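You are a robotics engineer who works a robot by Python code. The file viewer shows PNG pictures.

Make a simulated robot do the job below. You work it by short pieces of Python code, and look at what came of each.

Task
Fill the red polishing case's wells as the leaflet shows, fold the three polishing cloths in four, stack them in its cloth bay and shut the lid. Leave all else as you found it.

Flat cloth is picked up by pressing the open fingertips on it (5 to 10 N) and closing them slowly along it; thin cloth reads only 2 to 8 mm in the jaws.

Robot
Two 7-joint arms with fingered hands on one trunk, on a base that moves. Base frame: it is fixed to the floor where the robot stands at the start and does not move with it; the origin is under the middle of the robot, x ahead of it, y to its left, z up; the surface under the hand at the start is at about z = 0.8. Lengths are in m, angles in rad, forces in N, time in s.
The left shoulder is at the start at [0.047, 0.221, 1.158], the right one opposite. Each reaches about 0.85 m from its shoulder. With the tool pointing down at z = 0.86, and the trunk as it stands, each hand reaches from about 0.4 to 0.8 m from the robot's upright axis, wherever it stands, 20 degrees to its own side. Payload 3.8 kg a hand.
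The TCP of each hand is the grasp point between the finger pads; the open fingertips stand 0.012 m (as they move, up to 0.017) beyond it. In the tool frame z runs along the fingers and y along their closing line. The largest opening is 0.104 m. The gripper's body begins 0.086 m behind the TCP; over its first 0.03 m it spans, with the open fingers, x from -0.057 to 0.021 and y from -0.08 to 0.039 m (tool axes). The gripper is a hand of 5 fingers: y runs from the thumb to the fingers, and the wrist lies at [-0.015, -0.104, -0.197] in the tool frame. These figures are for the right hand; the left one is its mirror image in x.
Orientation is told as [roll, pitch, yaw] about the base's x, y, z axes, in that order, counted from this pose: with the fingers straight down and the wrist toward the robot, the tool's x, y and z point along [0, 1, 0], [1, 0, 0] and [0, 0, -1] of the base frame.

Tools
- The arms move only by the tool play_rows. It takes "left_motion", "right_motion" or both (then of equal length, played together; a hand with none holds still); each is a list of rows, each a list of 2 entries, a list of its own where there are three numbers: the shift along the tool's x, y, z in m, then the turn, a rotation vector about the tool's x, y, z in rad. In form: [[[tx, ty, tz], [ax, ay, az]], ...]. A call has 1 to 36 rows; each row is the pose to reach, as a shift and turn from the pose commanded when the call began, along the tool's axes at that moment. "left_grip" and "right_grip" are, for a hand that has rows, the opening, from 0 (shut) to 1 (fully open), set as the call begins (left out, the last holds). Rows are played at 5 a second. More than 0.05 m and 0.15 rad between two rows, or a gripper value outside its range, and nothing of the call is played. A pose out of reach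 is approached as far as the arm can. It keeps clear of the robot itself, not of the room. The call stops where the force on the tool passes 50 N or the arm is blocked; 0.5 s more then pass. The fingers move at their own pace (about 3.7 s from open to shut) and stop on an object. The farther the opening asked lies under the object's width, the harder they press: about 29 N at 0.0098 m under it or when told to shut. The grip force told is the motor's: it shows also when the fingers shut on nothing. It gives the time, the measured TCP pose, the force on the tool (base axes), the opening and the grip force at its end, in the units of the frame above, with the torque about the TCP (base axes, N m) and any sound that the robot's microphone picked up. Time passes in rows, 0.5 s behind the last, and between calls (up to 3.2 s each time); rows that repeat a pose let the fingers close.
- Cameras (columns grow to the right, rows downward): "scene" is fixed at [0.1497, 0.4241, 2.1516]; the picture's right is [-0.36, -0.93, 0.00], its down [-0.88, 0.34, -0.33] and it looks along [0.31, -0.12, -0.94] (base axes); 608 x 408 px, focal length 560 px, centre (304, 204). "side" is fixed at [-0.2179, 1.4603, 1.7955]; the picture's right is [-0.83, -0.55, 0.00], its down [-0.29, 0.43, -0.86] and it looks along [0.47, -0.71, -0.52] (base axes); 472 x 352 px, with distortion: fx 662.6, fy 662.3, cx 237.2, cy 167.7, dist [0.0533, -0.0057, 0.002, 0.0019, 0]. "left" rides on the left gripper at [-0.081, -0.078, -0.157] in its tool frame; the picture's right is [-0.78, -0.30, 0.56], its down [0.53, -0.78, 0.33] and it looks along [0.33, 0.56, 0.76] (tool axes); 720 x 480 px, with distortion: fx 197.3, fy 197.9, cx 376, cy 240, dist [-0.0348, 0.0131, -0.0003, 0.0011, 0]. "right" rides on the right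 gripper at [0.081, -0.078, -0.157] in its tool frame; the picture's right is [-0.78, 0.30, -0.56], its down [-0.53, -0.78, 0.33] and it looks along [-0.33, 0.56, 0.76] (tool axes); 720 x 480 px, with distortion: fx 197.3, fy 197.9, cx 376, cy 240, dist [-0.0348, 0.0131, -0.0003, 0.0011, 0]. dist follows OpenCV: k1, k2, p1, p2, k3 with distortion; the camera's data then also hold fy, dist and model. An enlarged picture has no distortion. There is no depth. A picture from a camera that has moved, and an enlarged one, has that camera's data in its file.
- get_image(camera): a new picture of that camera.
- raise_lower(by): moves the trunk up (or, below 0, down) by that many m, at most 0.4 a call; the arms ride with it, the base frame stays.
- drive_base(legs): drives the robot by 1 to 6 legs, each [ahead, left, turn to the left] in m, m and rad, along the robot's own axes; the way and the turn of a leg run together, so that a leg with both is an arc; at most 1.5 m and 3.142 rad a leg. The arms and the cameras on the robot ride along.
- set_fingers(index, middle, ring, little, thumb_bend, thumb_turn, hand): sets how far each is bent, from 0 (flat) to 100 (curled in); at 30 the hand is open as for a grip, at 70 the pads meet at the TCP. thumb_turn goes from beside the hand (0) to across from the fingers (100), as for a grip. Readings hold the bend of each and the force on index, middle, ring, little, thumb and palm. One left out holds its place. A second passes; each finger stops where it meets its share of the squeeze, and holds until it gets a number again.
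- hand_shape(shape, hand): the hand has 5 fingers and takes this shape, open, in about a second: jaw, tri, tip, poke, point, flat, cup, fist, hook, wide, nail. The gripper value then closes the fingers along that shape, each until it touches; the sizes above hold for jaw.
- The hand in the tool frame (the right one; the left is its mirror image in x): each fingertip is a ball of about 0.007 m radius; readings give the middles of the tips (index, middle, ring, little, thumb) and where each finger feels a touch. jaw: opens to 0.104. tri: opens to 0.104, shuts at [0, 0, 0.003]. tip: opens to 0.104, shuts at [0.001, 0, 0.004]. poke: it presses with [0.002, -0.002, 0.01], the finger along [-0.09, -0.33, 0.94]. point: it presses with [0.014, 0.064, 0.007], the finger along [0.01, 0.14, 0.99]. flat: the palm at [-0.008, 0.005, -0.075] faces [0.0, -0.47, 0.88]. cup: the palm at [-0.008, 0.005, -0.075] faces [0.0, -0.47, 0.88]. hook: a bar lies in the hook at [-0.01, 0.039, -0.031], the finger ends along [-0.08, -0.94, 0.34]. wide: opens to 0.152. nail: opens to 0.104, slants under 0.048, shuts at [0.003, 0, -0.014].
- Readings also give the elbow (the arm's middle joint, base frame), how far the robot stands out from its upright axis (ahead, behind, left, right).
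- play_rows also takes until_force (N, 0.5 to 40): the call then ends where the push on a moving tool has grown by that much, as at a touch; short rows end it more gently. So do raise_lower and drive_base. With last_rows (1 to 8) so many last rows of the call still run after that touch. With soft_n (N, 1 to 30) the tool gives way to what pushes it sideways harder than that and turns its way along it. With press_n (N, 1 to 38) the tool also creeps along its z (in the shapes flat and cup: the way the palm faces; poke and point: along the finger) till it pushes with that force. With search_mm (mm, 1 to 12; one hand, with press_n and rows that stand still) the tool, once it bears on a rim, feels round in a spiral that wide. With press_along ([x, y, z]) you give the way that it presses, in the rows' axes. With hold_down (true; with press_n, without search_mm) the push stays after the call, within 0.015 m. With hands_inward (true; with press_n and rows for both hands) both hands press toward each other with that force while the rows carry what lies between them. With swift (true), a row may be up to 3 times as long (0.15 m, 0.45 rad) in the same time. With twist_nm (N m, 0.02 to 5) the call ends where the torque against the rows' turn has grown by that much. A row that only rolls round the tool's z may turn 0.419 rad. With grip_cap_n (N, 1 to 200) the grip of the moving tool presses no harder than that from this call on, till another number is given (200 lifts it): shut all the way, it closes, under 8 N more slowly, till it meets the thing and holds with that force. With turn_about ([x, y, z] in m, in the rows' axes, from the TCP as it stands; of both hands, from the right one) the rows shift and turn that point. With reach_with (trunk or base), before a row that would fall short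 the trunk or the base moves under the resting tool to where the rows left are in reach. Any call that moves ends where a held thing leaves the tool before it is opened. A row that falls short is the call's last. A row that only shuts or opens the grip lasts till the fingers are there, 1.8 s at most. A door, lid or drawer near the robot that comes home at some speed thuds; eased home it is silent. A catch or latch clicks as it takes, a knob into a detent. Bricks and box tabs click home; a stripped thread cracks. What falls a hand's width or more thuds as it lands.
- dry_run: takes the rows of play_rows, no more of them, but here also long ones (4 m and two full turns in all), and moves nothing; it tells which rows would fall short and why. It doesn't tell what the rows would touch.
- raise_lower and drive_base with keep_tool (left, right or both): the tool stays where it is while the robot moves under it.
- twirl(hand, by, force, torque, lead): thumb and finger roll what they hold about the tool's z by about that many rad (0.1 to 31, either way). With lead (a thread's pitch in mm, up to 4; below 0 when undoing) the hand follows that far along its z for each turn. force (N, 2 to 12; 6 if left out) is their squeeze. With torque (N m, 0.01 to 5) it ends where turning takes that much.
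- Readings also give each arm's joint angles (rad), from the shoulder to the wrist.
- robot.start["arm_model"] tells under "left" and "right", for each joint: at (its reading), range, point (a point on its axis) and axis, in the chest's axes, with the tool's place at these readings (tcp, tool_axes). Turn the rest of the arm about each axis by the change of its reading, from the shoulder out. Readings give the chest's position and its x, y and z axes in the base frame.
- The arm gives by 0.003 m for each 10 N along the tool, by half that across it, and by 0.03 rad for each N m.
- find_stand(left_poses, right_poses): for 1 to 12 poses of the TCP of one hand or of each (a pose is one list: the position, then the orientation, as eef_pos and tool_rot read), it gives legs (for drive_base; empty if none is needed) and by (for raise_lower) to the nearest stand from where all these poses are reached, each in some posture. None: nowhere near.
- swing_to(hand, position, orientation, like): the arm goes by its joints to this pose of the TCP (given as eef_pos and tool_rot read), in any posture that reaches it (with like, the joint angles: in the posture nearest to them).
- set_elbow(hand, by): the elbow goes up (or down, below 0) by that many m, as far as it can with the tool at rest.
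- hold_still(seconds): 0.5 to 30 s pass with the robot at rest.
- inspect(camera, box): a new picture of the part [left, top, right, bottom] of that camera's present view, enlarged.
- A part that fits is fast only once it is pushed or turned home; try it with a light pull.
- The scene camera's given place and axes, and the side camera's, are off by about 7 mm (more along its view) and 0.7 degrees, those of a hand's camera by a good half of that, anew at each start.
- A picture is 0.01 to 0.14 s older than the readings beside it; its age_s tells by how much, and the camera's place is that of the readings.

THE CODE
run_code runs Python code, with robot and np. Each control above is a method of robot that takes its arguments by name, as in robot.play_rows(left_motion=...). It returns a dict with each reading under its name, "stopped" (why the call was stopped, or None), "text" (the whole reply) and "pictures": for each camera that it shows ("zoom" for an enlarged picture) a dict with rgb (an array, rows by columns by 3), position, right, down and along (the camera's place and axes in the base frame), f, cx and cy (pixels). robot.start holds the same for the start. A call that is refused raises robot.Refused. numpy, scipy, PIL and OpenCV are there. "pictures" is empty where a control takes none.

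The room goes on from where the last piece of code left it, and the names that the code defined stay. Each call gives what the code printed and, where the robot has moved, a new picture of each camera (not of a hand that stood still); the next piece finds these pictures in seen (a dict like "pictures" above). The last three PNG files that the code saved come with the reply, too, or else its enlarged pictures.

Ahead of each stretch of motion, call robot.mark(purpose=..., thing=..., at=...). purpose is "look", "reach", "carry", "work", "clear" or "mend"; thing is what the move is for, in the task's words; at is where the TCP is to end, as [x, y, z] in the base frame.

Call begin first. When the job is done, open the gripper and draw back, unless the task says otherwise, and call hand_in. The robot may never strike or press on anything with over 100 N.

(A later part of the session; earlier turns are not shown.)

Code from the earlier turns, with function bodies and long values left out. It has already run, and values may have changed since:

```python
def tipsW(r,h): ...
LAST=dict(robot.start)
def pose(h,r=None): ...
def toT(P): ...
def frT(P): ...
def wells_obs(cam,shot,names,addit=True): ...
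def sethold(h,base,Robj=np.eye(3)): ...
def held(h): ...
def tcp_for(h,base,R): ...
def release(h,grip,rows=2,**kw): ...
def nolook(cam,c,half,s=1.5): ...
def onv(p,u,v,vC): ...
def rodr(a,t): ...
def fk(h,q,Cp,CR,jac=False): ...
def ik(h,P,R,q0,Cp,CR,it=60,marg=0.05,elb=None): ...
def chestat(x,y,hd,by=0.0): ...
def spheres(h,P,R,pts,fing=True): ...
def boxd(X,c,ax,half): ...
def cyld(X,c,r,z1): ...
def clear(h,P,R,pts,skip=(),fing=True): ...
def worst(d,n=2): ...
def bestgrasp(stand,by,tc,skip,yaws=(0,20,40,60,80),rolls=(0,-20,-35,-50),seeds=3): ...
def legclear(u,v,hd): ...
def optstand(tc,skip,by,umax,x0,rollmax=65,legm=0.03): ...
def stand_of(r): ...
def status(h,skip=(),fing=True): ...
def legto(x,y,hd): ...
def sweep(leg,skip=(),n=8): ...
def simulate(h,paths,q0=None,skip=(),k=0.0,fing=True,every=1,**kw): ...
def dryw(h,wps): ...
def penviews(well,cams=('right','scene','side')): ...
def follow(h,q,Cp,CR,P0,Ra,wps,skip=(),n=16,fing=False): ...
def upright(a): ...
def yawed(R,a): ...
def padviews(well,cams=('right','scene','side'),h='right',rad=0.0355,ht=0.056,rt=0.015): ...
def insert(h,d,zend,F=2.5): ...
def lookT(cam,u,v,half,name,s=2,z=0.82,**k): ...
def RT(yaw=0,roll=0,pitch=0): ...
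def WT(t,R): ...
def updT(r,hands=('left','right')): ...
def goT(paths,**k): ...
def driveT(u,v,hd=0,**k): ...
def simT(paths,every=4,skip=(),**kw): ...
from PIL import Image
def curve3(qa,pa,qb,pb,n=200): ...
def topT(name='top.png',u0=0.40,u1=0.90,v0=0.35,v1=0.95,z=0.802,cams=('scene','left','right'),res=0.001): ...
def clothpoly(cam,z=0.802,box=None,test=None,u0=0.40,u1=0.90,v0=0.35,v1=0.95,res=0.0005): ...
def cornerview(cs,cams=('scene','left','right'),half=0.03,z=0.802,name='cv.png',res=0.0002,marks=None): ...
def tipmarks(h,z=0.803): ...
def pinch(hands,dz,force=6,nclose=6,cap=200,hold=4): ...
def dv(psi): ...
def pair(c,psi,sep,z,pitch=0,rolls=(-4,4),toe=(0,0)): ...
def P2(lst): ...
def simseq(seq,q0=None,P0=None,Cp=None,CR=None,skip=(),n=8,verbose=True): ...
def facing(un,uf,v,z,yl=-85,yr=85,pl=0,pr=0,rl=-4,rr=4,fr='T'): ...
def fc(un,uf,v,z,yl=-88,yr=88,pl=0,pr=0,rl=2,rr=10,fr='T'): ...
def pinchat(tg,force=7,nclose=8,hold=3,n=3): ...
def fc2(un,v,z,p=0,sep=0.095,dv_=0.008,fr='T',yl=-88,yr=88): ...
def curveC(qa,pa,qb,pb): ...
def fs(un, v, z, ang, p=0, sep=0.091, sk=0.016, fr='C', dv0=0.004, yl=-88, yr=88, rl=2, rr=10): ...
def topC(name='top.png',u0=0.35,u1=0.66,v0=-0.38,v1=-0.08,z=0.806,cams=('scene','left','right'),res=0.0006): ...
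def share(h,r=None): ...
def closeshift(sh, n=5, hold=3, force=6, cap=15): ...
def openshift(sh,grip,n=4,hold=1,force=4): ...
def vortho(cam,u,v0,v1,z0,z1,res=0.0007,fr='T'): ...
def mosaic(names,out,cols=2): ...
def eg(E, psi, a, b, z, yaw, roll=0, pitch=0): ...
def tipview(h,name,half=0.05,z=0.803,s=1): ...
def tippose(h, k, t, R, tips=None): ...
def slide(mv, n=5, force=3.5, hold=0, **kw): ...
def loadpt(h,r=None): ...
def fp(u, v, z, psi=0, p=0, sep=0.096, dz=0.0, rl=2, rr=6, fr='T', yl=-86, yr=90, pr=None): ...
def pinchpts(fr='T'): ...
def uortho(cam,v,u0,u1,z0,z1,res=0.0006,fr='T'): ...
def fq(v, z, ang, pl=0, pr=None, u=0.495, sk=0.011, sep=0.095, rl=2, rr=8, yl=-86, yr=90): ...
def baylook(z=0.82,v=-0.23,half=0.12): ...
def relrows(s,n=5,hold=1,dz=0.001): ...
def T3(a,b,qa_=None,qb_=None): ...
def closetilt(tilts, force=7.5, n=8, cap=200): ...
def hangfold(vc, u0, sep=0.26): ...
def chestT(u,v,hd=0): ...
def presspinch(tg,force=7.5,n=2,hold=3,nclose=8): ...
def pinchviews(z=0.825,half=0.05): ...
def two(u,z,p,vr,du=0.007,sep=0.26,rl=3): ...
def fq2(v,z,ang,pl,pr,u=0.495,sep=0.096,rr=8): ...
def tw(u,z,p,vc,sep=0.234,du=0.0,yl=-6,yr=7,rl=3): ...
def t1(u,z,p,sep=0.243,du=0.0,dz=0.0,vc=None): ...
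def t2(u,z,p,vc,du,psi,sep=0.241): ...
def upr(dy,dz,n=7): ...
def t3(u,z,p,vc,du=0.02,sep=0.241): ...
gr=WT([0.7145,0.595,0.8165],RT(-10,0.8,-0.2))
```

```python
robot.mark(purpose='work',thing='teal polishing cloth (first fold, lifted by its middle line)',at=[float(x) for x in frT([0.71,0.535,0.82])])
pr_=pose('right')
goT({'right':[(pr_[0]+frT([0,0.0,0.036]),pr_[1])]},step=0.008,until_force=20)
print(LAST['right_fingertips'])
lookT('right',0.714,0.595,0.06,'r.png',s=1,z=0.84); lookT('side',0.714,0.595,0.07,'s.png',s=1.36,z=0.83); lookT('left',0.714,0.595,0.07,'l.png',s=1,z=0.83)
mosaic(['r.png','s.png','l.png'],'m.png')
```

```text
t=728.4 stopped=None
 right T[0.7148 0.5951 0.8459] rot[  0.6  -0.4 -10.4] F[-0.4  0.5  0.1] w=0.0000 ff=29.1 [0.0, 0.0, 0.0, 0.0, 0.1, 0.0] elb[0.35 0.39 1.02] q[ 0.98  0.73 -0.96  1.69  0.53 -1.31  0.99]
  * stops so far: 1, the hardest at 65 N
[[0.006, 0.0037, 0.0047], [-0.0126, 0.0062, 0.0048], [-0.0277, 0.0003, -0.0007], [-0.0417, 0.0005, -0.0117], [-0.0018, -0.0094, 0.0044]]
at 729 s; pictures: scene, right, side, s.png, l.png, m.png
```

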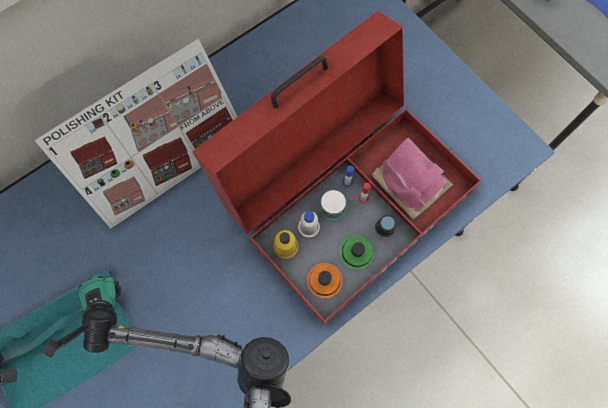

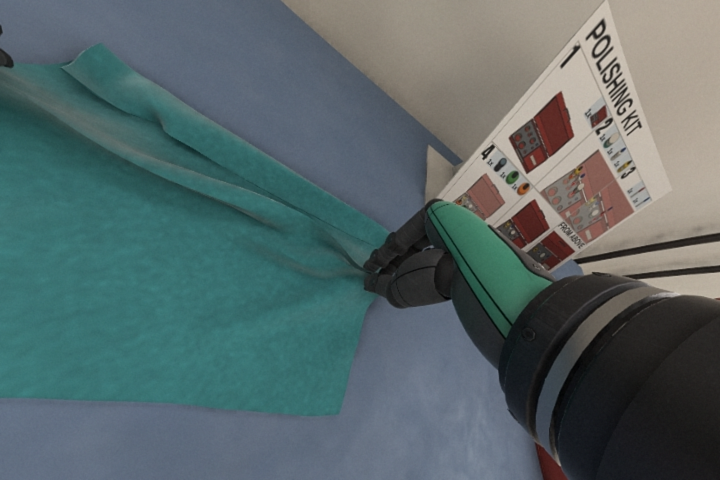

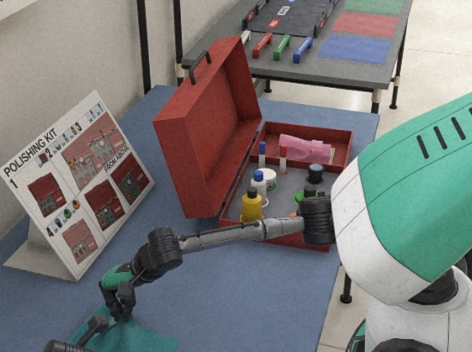

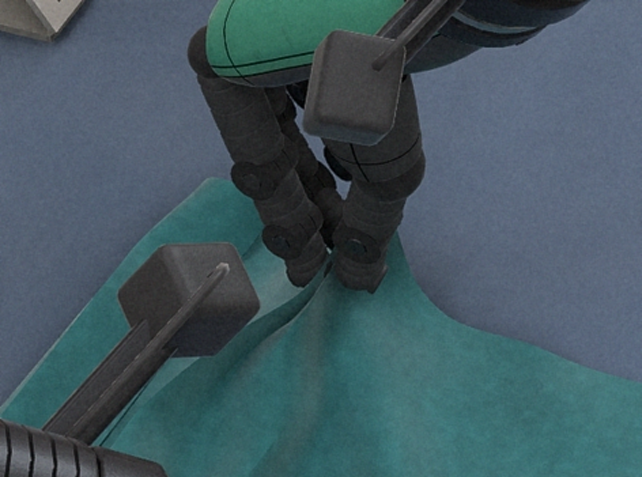

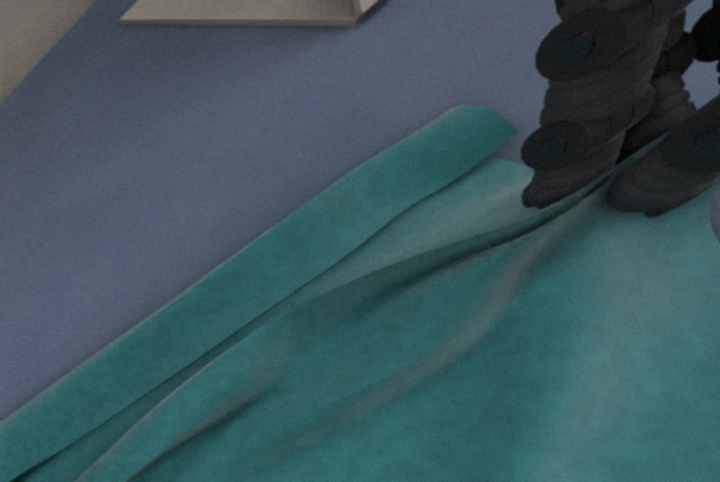

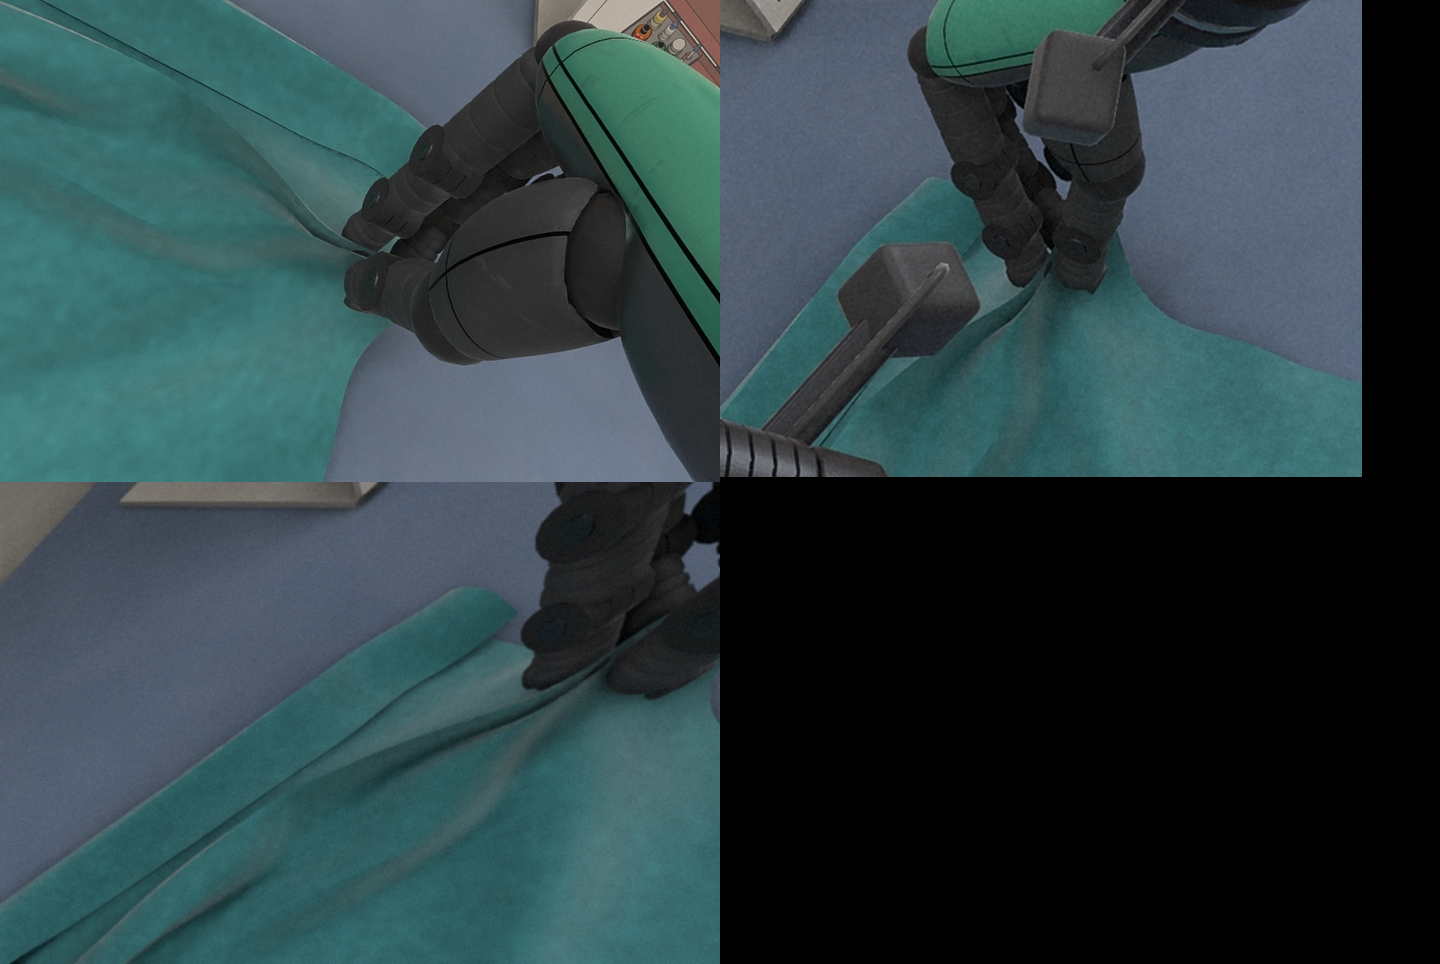

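```python
def tm(u,z,p,vc,psi=0,sep=0.251,rl=2,dz=0.0):
    d_,l_=dv(psi); c=np.array([u,vc])
    return (WT([*(c+l_*sep/2),z+dz],RT(psi-1.5,-rl,p)),WT([*(c-l_*sep/2),z],RT(psi-2.5,rl,p)))
path=[tm(0.72,0.92,-1,0.716,-6,0.2505),tm(0.65,0.985,-2,0.695,-3),tm(0.535,0.995,-3,0.668,0)]
simT(P2(path),step=0.03)
goT(P2(path),step=0.03,hold=1)
for h in ('left','right'): print(h,LAST[h+'_fingertips'])
lookT('side',0.535,0.60,0.14,'s.png',s=1.36,z=0.91)
qa=lookT('left',0.535,0.668,0.15,'l.png',s=1,z=0.9); qb=lookT('right',0.535,0.668,0.15,'r.png',s=1,z=0.9); lookT('scene',0.535,0.668,0.18,'c.png',s=1.18,z=0.9)
mosaic(['l.png','r.png','s.png','c.png'],'m.png')
```

```text
sim rows 13 err 0.000 room (0.101, 'right', 0, 'table', 'hand') hands (0.031, 0, 'cam', 'cam') {'left': array([ 1.81,  0.6 , -1.57,  2.27,  0.98, -1.58,  1.65]), 'right': array([ 0.85,  1.49, -0.6 ,  2.49,  1.05, -1.3 ,  1.07])}
t=732.1 stopped=None
 left T[0.534  0.7945 0.9952] rot[-1.9 -3.1 -1.4] F[-0.2  0.1  0. ] w=0.0000 ff=29.0 [0.0, 0.0, 0.0, 0.1, 0.0, 0.1] elb[0.42 1.15 1.19] q[ 1.82  0.6  -1.57  2.28  0.98 -1.58  1.66]
 right T[0.5343 0.542  0.9937] rot[ 2.1 -3.  -2.5] F[-0.2  0.5  0.3] w=0.0000 ff=28.8 [0.0, 0.0, 0.0, 0.0, 0.0, 0.1] elb[0.21 0.27 1.15] q[ 0.85  1.51 -0.6   2.49  1.05 -1.28  1.08]
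  * stops so far: 1, the hardest at 65 N
left [[-0.0063, 0.0055, 0.0049], [0.0133, 0.0019, 0.0025], [0.0266, 0.0001, -0.0008], [0.0427, 0.0009, -0.0128], [0.0008, -0.006, 0.0032]]
right [[0.006, 0.0037, 0.0047], [-0.0126, 0.0062, 0.0048], [-0.0277, 0.0003, -0.0007], [-0.0417, 0.0005, -0.0117], [-0.0005, -0.0089, 0.0045]]
at 733 s; pictures: scene, right, left, side, r.png, c.png, m.png
```

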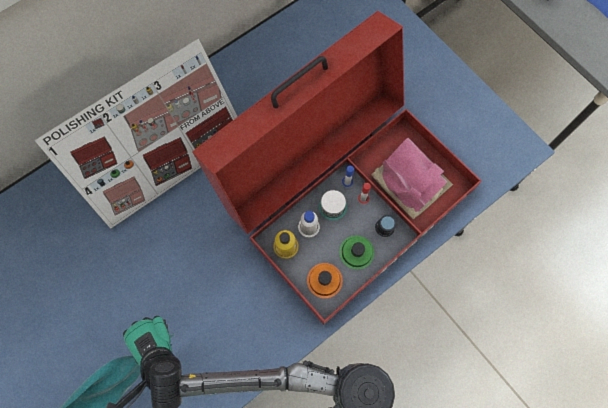

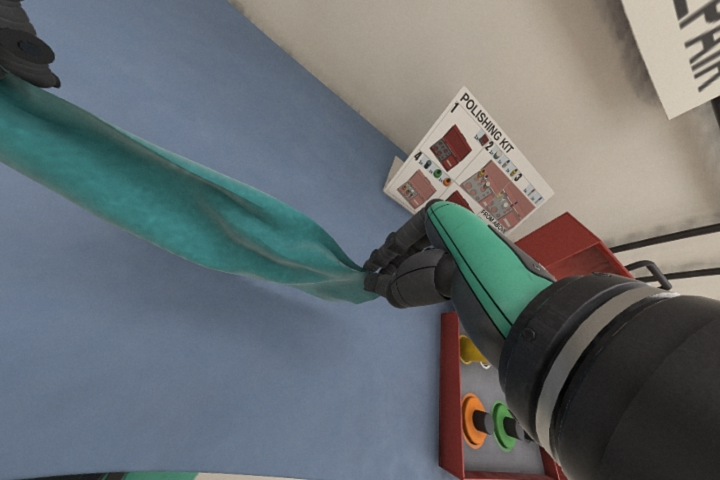

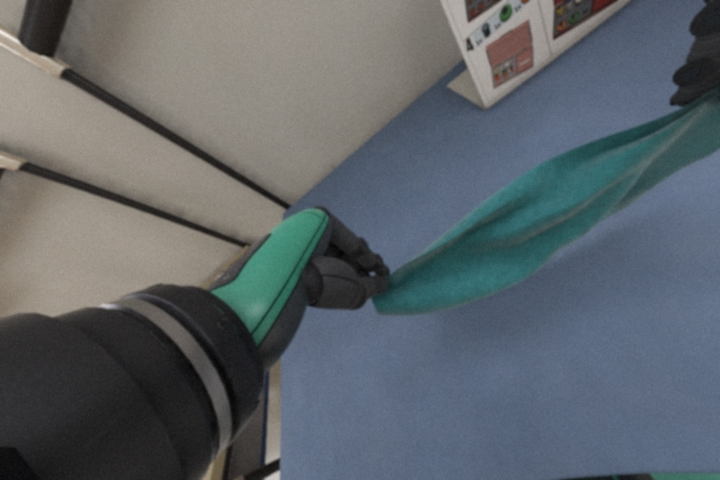

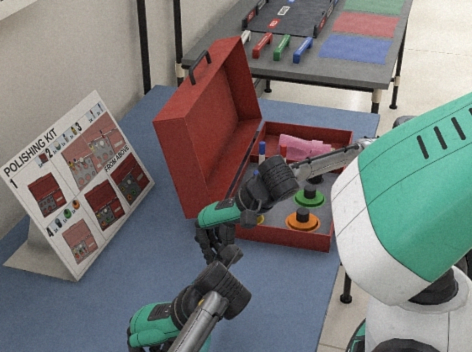

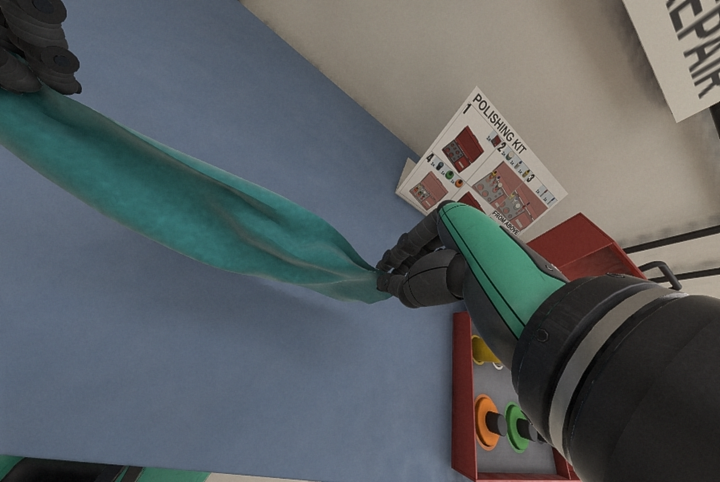

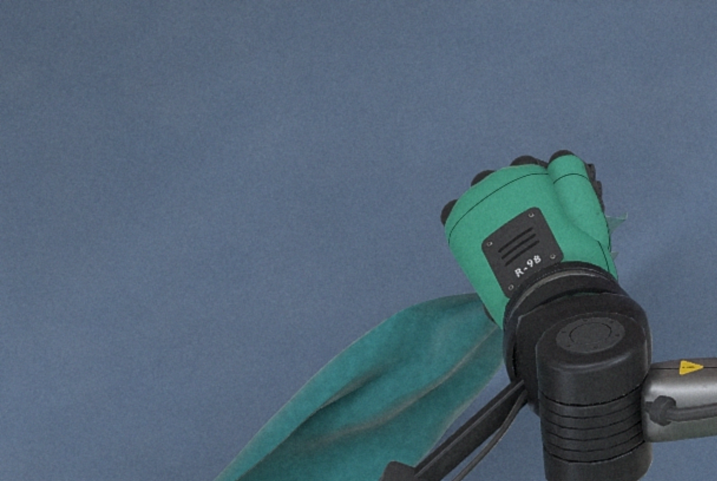

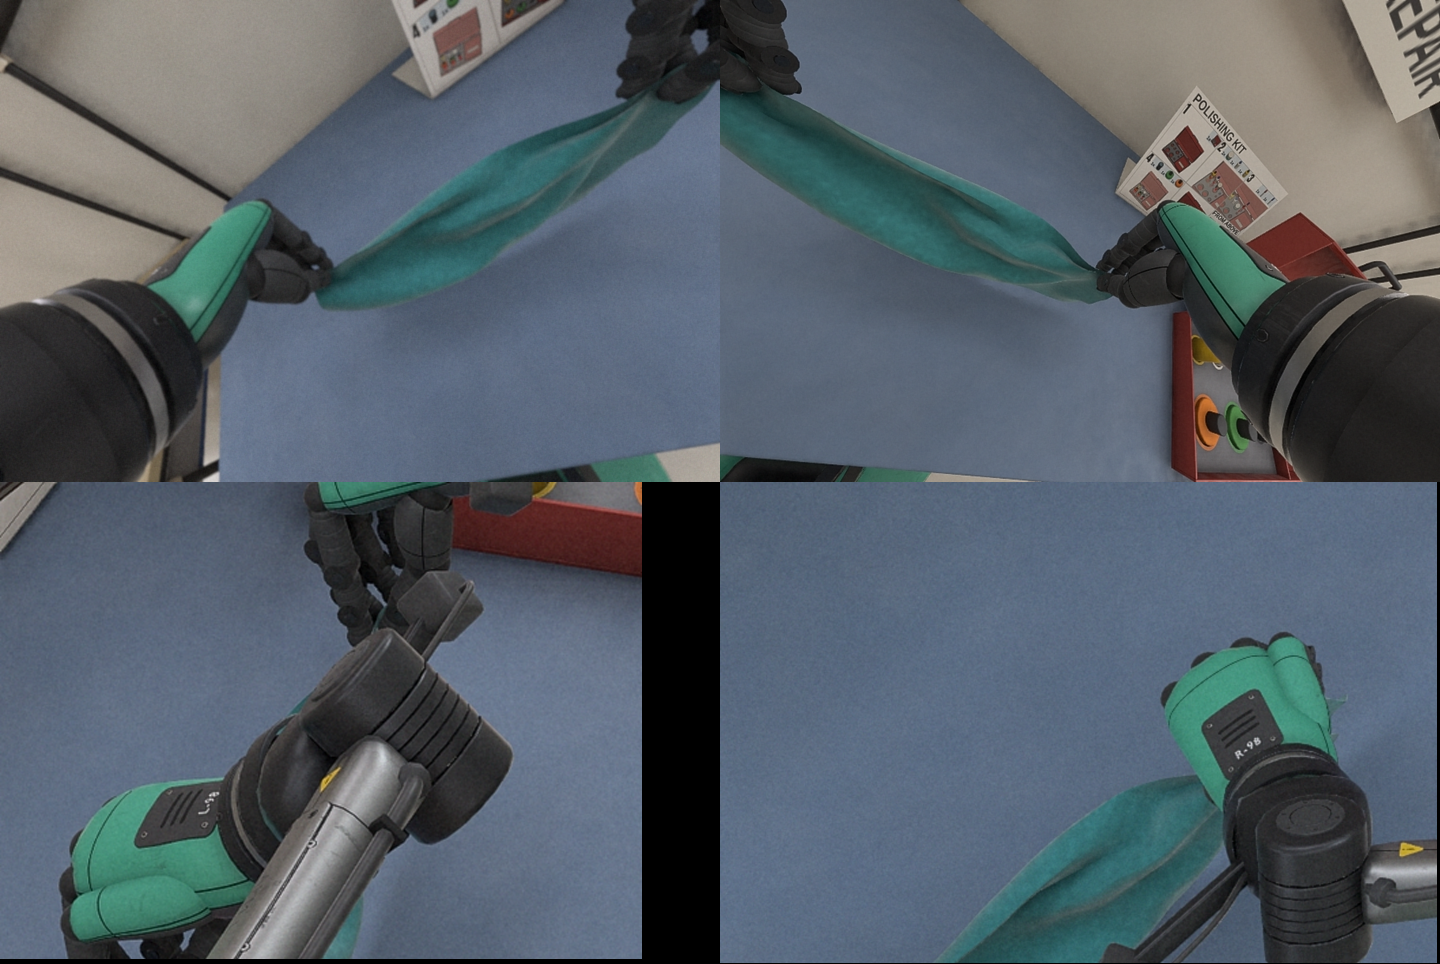

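```python
path=[tm(0.533,0.952,-3,0.668,0,0.256),tm(0.575,0.905,-2,0.668,0,0.257),tm(0.64,0.862,2,0.668,0,0.257),tm(0.70,0.838,6,0.668,0,0.257),tm(0.735,0.828,8,0.668,0,0.256)]
q,cur=simseq([('%d'%i,p) for i,p in enumerate(path)])
q,cur=simseq([('up',(WT([0.68,0.78,0.88],RT(-35,0,0)),WT([0.73,0.56,0.88],RT(40,3,0)))),('face',(WT([0.62,0.67,0.86],RT(-88,1.5,-1)),WT([0.722,0.665,0.865],RT(88,2,-1)))),('grip',(WT([0.62,0.67,0.816],RT(-88,1.5,-1)),WT([0.722,0.67,0.816],RT(88,2,-1))))],q0=q,P0=cur)
```

```text
0        err 0.000 (0.202, 'left', 'table', 'hand') (0.041, 'cam', 'cam') [ 1.75  0.61 -1.66  2.29  0.86 -1.54  1.7 ] [ 0.76  1.53 -0.68  2.5   0.91 -1.18  1.13]
1        err 0.000 (0.154, 'left', 'table', 'hand') (0.044, 'cam', 'cam') [ 1.68  0.59 -1.74  2.12  0.77 -1.4   1.64] [ 0.72  1.33 -0.76  2.32  0.77 -1.19  1.05]
2        err 0.000 (0.111, 'left', 'table', 'hand') (0.045, 'cam', 'cam') [ 1.62  0.51 -1.75  1.81  0.83 -1.22  1.48] [ 0.81  1.07 -0.82  1.99  0.76 -1.21  0.86]
3        err 0.000 (0.086, 'left', 'table', 'hand') (0.045, 'cam', 'cam') [ 1.58  0.4  -1.74  1.47  0.96 -1.1   1.26] [ 0.93  0.85 -0.87  1.65  0.79 -1.22  0.69]
4        err 0.000 (0.076, 'left', 'table', 'hand') (0.045, 'cam', 'cam') [ 1.55  0.3  -1.72  1.24  1.05 -1.05  1.11] [ 1.01  0.73 -0.89  1.43  0.81 -1.21  0.59]
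up       err 0.000 (0.083, 'right', 'table', 'hand') (0.053, 'cam', 'cam') [ 1.63  0.53 -1.71  1.63  1.11 -0.85  0.68] [ 1.05  0.79 -0.81  1.39  1.33 -1.12 -0.33]
face     err 0.000 (0.11, 'left', 'table', 'hand') (0.019, 'fing', 'fing') [ 1.51  0.26 -1.61  1.35  1.74 -0.85 -0.59] [ 1.23  0.41 -0.89  0.93  1.57 -1.44 -1.2 ]
grip     err 0.000 (0.065, 'right', 'table', 'hand') (0.027, 'hand', 'hand') [ 1.43  0.24 -1.63  1.28  1.72 -0.8  -0.65] [ 1.18  0.36 -0.91  0.83  1.56 -1.37 -1.28]
at 733 s; pictures: none, as the robot has not moved
```

```python
path=[tm(0.54,0.955,-3,0.668,0,0.256),tm(0.58,0.908,-2,0.668,0,0.257),tm(0.64,0.865,2,0.668,0,0.257),tm(0.70,0.843,6,0.668,0,0.257),tm(0.73,0.836,8,0.668,0,0.256)]
goT(P2(path),step=0.022,hold=1)
for h in ('left','right'): print(h,LAST[h+'_fingertips'])
topT('top.png',0.52,0.80,0.47,0.87,z=0.804,res=0.0008)
lookT('side',0.66,0.56,0.10,'s.png',s=1.36,z=0.82)
qa=lookT('left',0.66,0.668,0.15,'l.png',s=1,z=0.81); qb=lookT('right',0.66,0.668,0.15,'r.png',s=1,z=0.81); lookT('scene',0.65,0.66,0.17,'c.png',s=1.18,z=0.81)
mosaic(['l.png','r.png','s.png','c.png'],'m.png'); Image.open('top.png').save('top2.png')
```

```text
t=740.2 stopped=None
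 left T[0.7303 0.795  0.8356] rot[-2.1  8.1 -2. ] F[-0.2  0.1  0.5] w=0.0000 ff=29.7 [0.0, 0.0, 0.1, 0.0, 0.1, 0.1] elb[0.45 1.07 1.11] q[ 1.57  0.32 -1.7   1.28  1.06 -1.07  1.12]
 right T[0.7305 0.5391 0.8368] rot[ 1.8  7.7 -2.1] F[-0.4  0.3  0. ] w=0.0000 ff=29.2 [0.0, 0.0, 0.1, 0.1, 0.2, 0.0] elb[0.35 0.38 1.03] q[ 1.01  0.75 -0.88  1.47  0.82 -1.23  0.6 ]
  * stops so far: 1, the hardest at 65 N
left [[-0.0063, 0.0055, 0.0049], [0.0133, 0.0019, 0.0025], [0.0266, 0.0001, -0.0008], [0.0427, 0.0009, -0.0128], [0.0008, -0.006, 0.0032]]
right [[0.006, 0.0037, 0.0047], [-0.0126, 0.0062, 0.0048], [-0.0277, 0.0003, -0.0007], [-0.0417, 0.0005, -0.0117], [-0.0005, -0.0089, 0.0045]]
at 741 s; pictures: scene, right, left, side, c.png, m.png, top2.png
```

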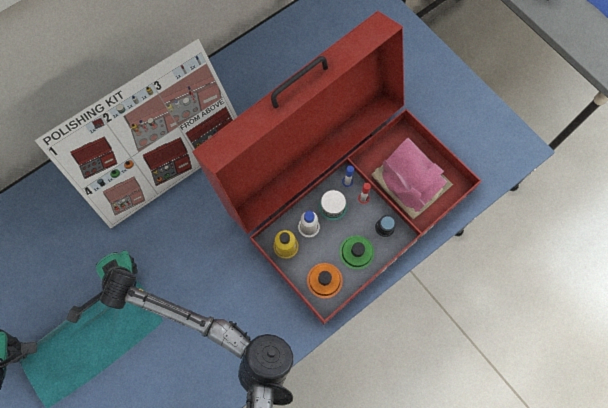

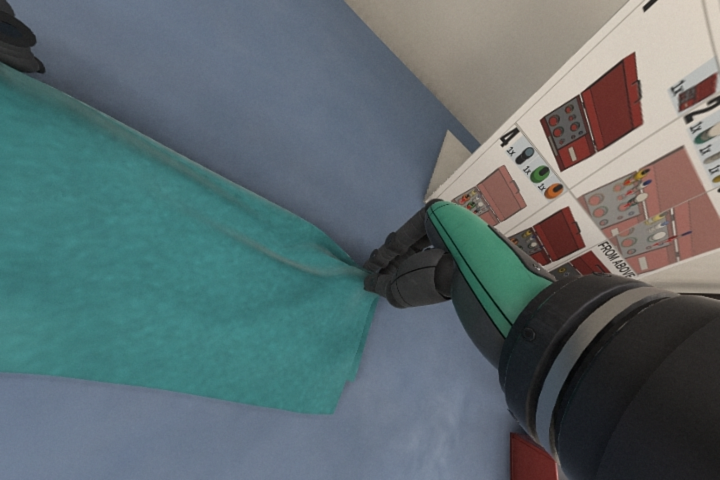

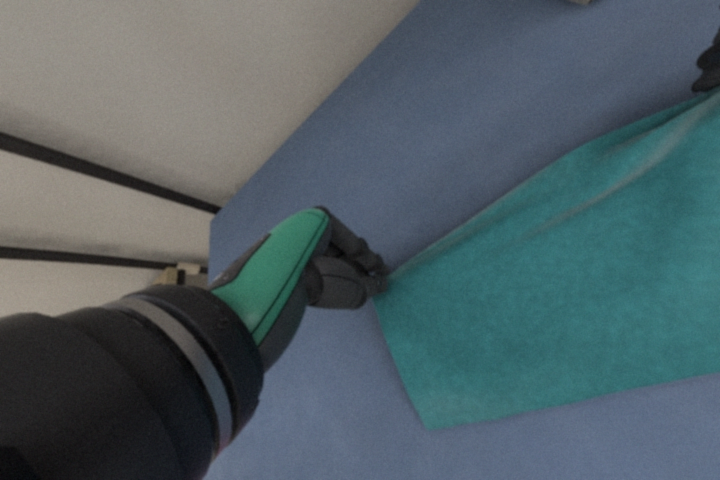

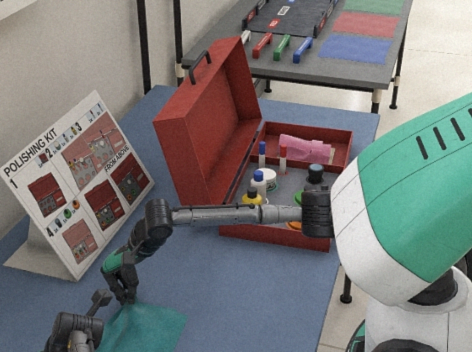

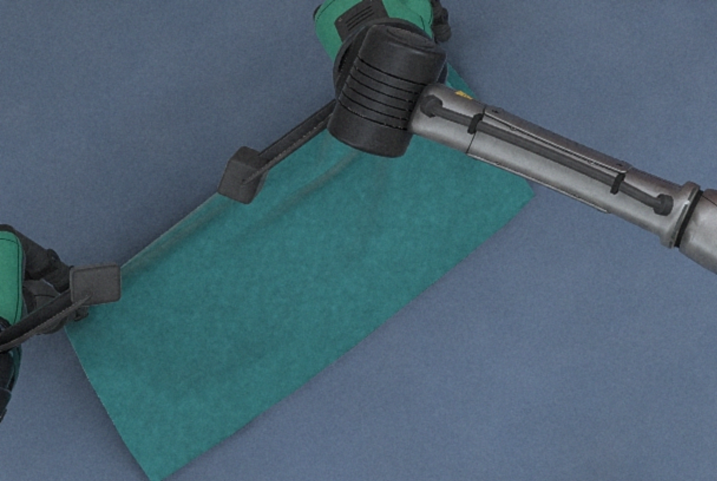

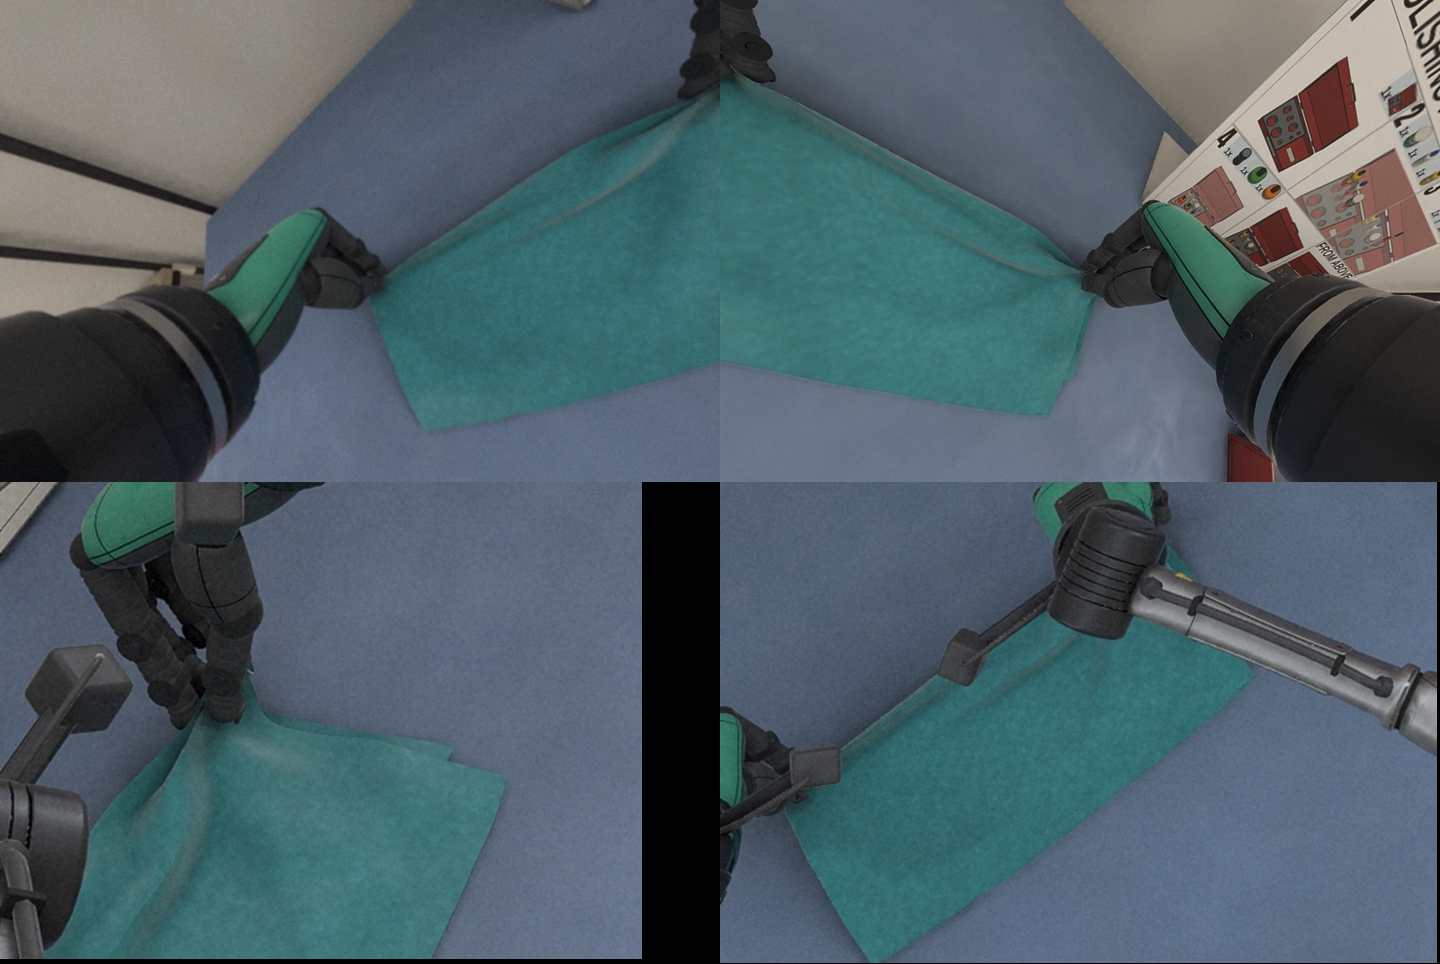

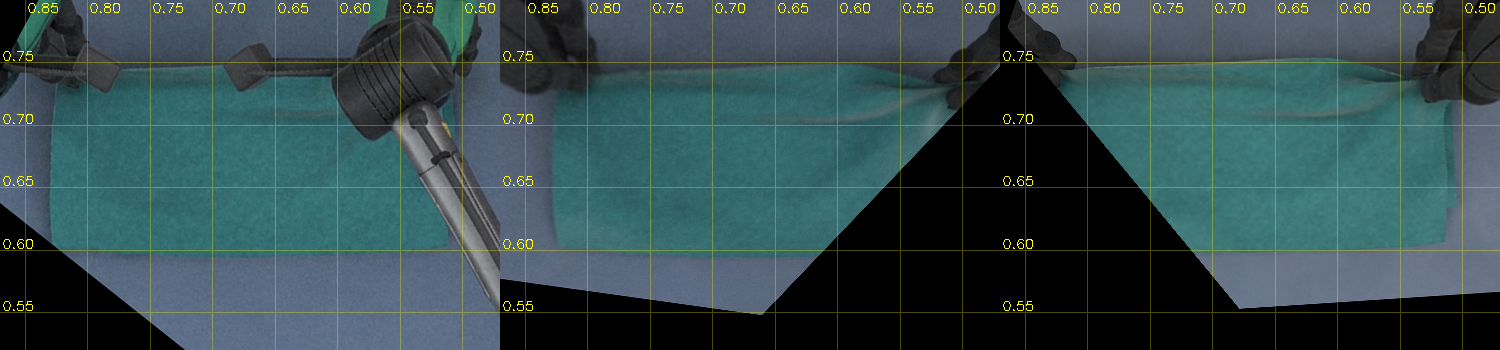

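```python
lookT('side',0.635,0.515,0.04,'s.png',s=1.36,z=0.805)
lookT('right',0.635,0.515,0.04,'r.png',s=1,z=0.805)
lookT('left',0.63,0.82,0.05,'l.png',s=1,z=0.805)
lookT('scene',0.63,0.82,0.05,'c.png',s=1.18,z=0.805)
mosaic(['l.png','r.png','s.png','c.png'],'m.png')
```

```text
at 741 s; pictures: l.png, c.png, m.png
```

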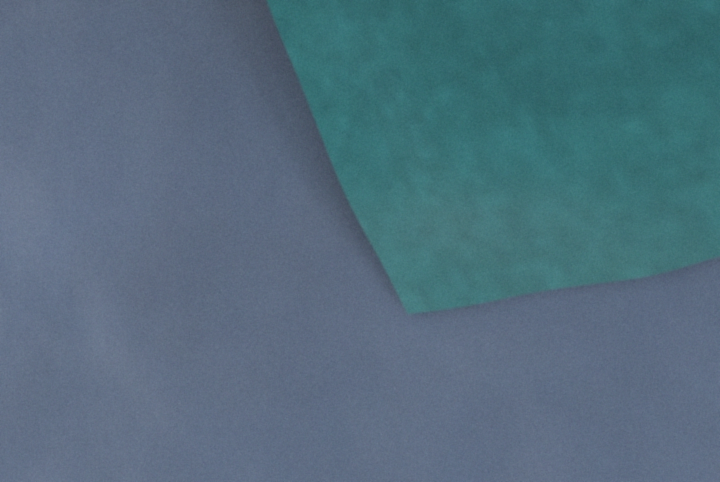

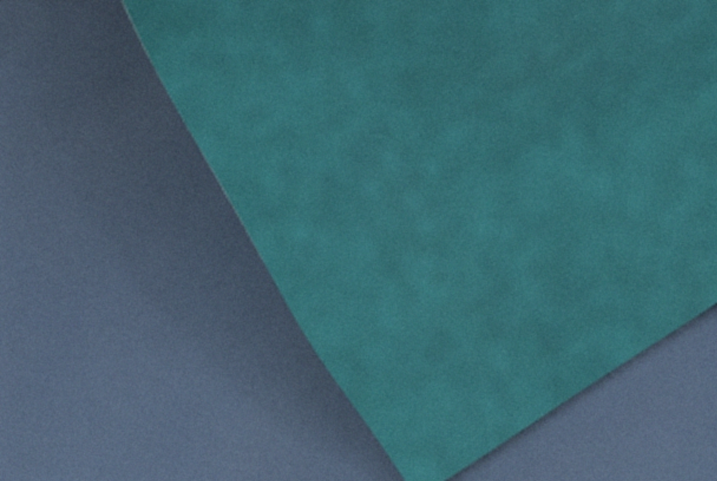

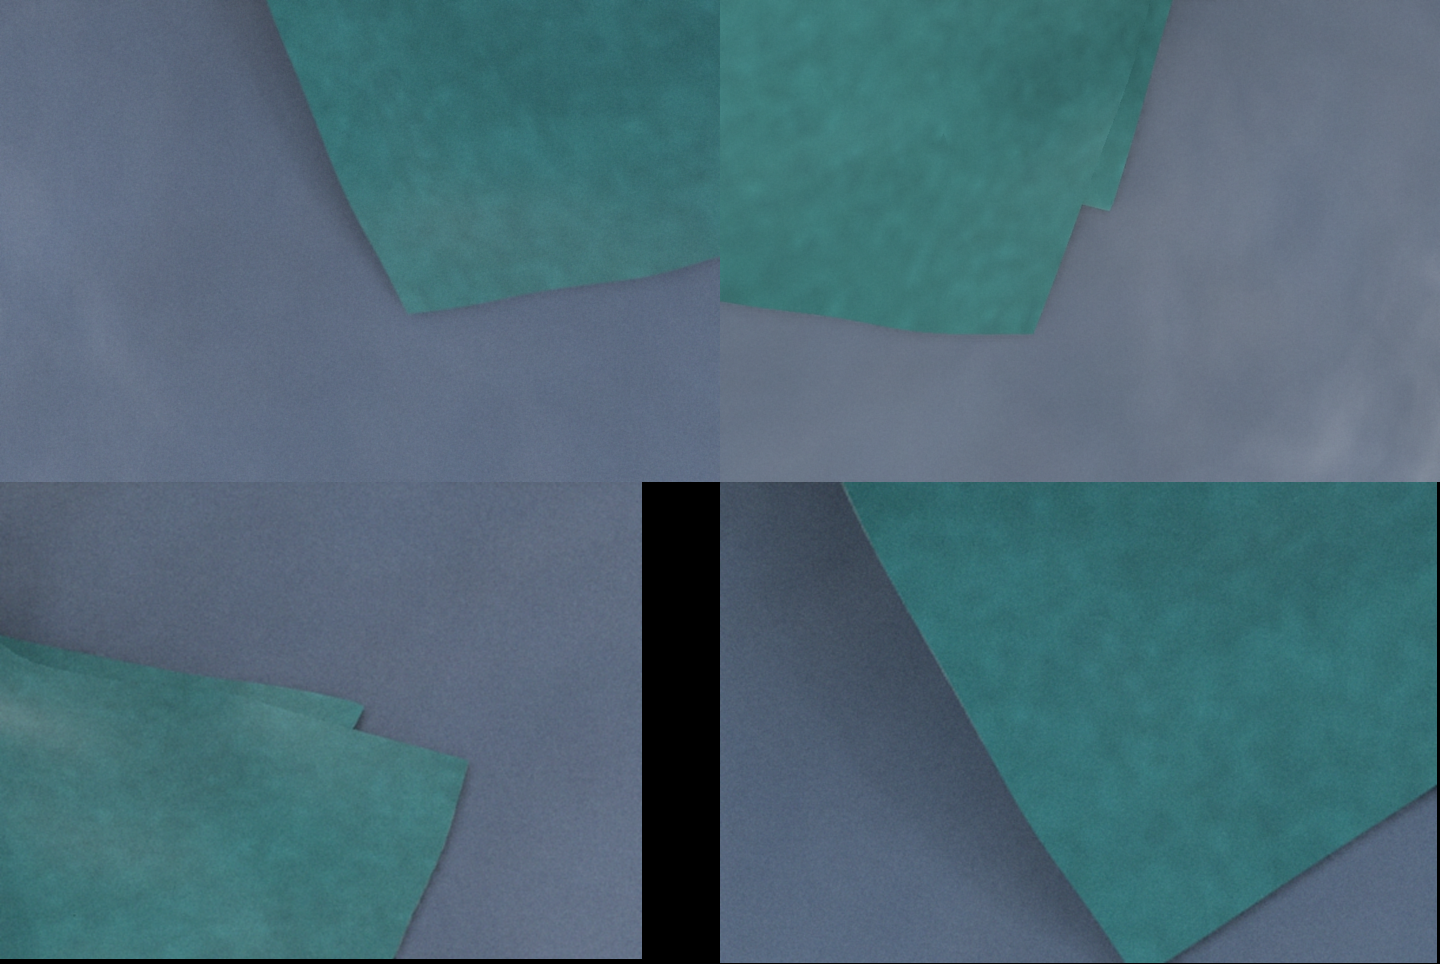

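```python
goT(P2([tm(0.737,0.8225,8,0.668,0,0.255)]),step=0.01)
robot.mark(purpose='clear',thing='teal polishing cloth',at=[float(x) for x in frT([0.765,0.54,0.85])])
rows=[[[0,0.030*s,-0.003*s],[float(np.radians(-8*s)),0,0]] for s in (0.05,0.15,0.3,0.5,0.7,0.88,1.0,1.0)]
updT(robot.play_rows(left_motion=rows,right_motion=rows,left_grip=0.45,right_grip=0.45))
topT('top.png',0.55,0.83,0.47,0.87,z=0.804,res=0.0008)
pinchviews(z=0.812,half=0.065); Image.open('top.png').save('top2.png')
```

```text
t=742.3 stopped=None
 left T[0.7371 0.7954 0.8228] rot[-2.2  8.  -2. ] F[-0.3  0.1  0.7] w=0.0000 ff=28.6 [0.0, 0.0, 0.1, 0.0, 0.0, 0.0] elb[0.45 1.06 1.11] q[ 1.54  0.29 -1.71  1.22  1.05 -1.04  1.09]
 right T[0.7366 0.5413 0.8231] rot[ 2.1  8.1 -2.1] F[-0.2  0.4  0.7] w=0.0000 ff=29.4 [0.0, 0.0, 0.1, 0.0, 0.0, 0.0] elb[0.36 0.39 1.02] q[ 1.01  0.72 -0.89  1.42  0.81 -1.2   0.58]
  * stops so far: 1, the hardest at 65 N
t=744.1 stopped=None
 left T[0.7675 0.7943 0.822 ] rot[-2.1 -0.3 -1.4] F[-0.1  0.   0.2] w=0.0469 ff=0.0 [0.1, 0.0, 0.1, 0.1, 0.0, 0.0] elb[0.45 1.06 1.11] q[ 1.54  0.27 -1.75  1.19  0.9  -0.94  1.2 ]
 right T[0.7671 0.5401 0.8214] rot[ 2.1  0.1 -2.4] F[-0.6  0.6  0.5] w=0.0465 ff=0.0 [0.0, 0.1, 0.1, 0.0, 0.0, 0.0] elb[0.36 0.39 1.02] q[ 0.99  0.7  -0.89  1.38  0.71 -1.06  0.61]
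  * stops so far: 1, the hardest at 65 N
at 744 s; pictures: scene, right, left, side, l2.png, m.png, top2.png
```

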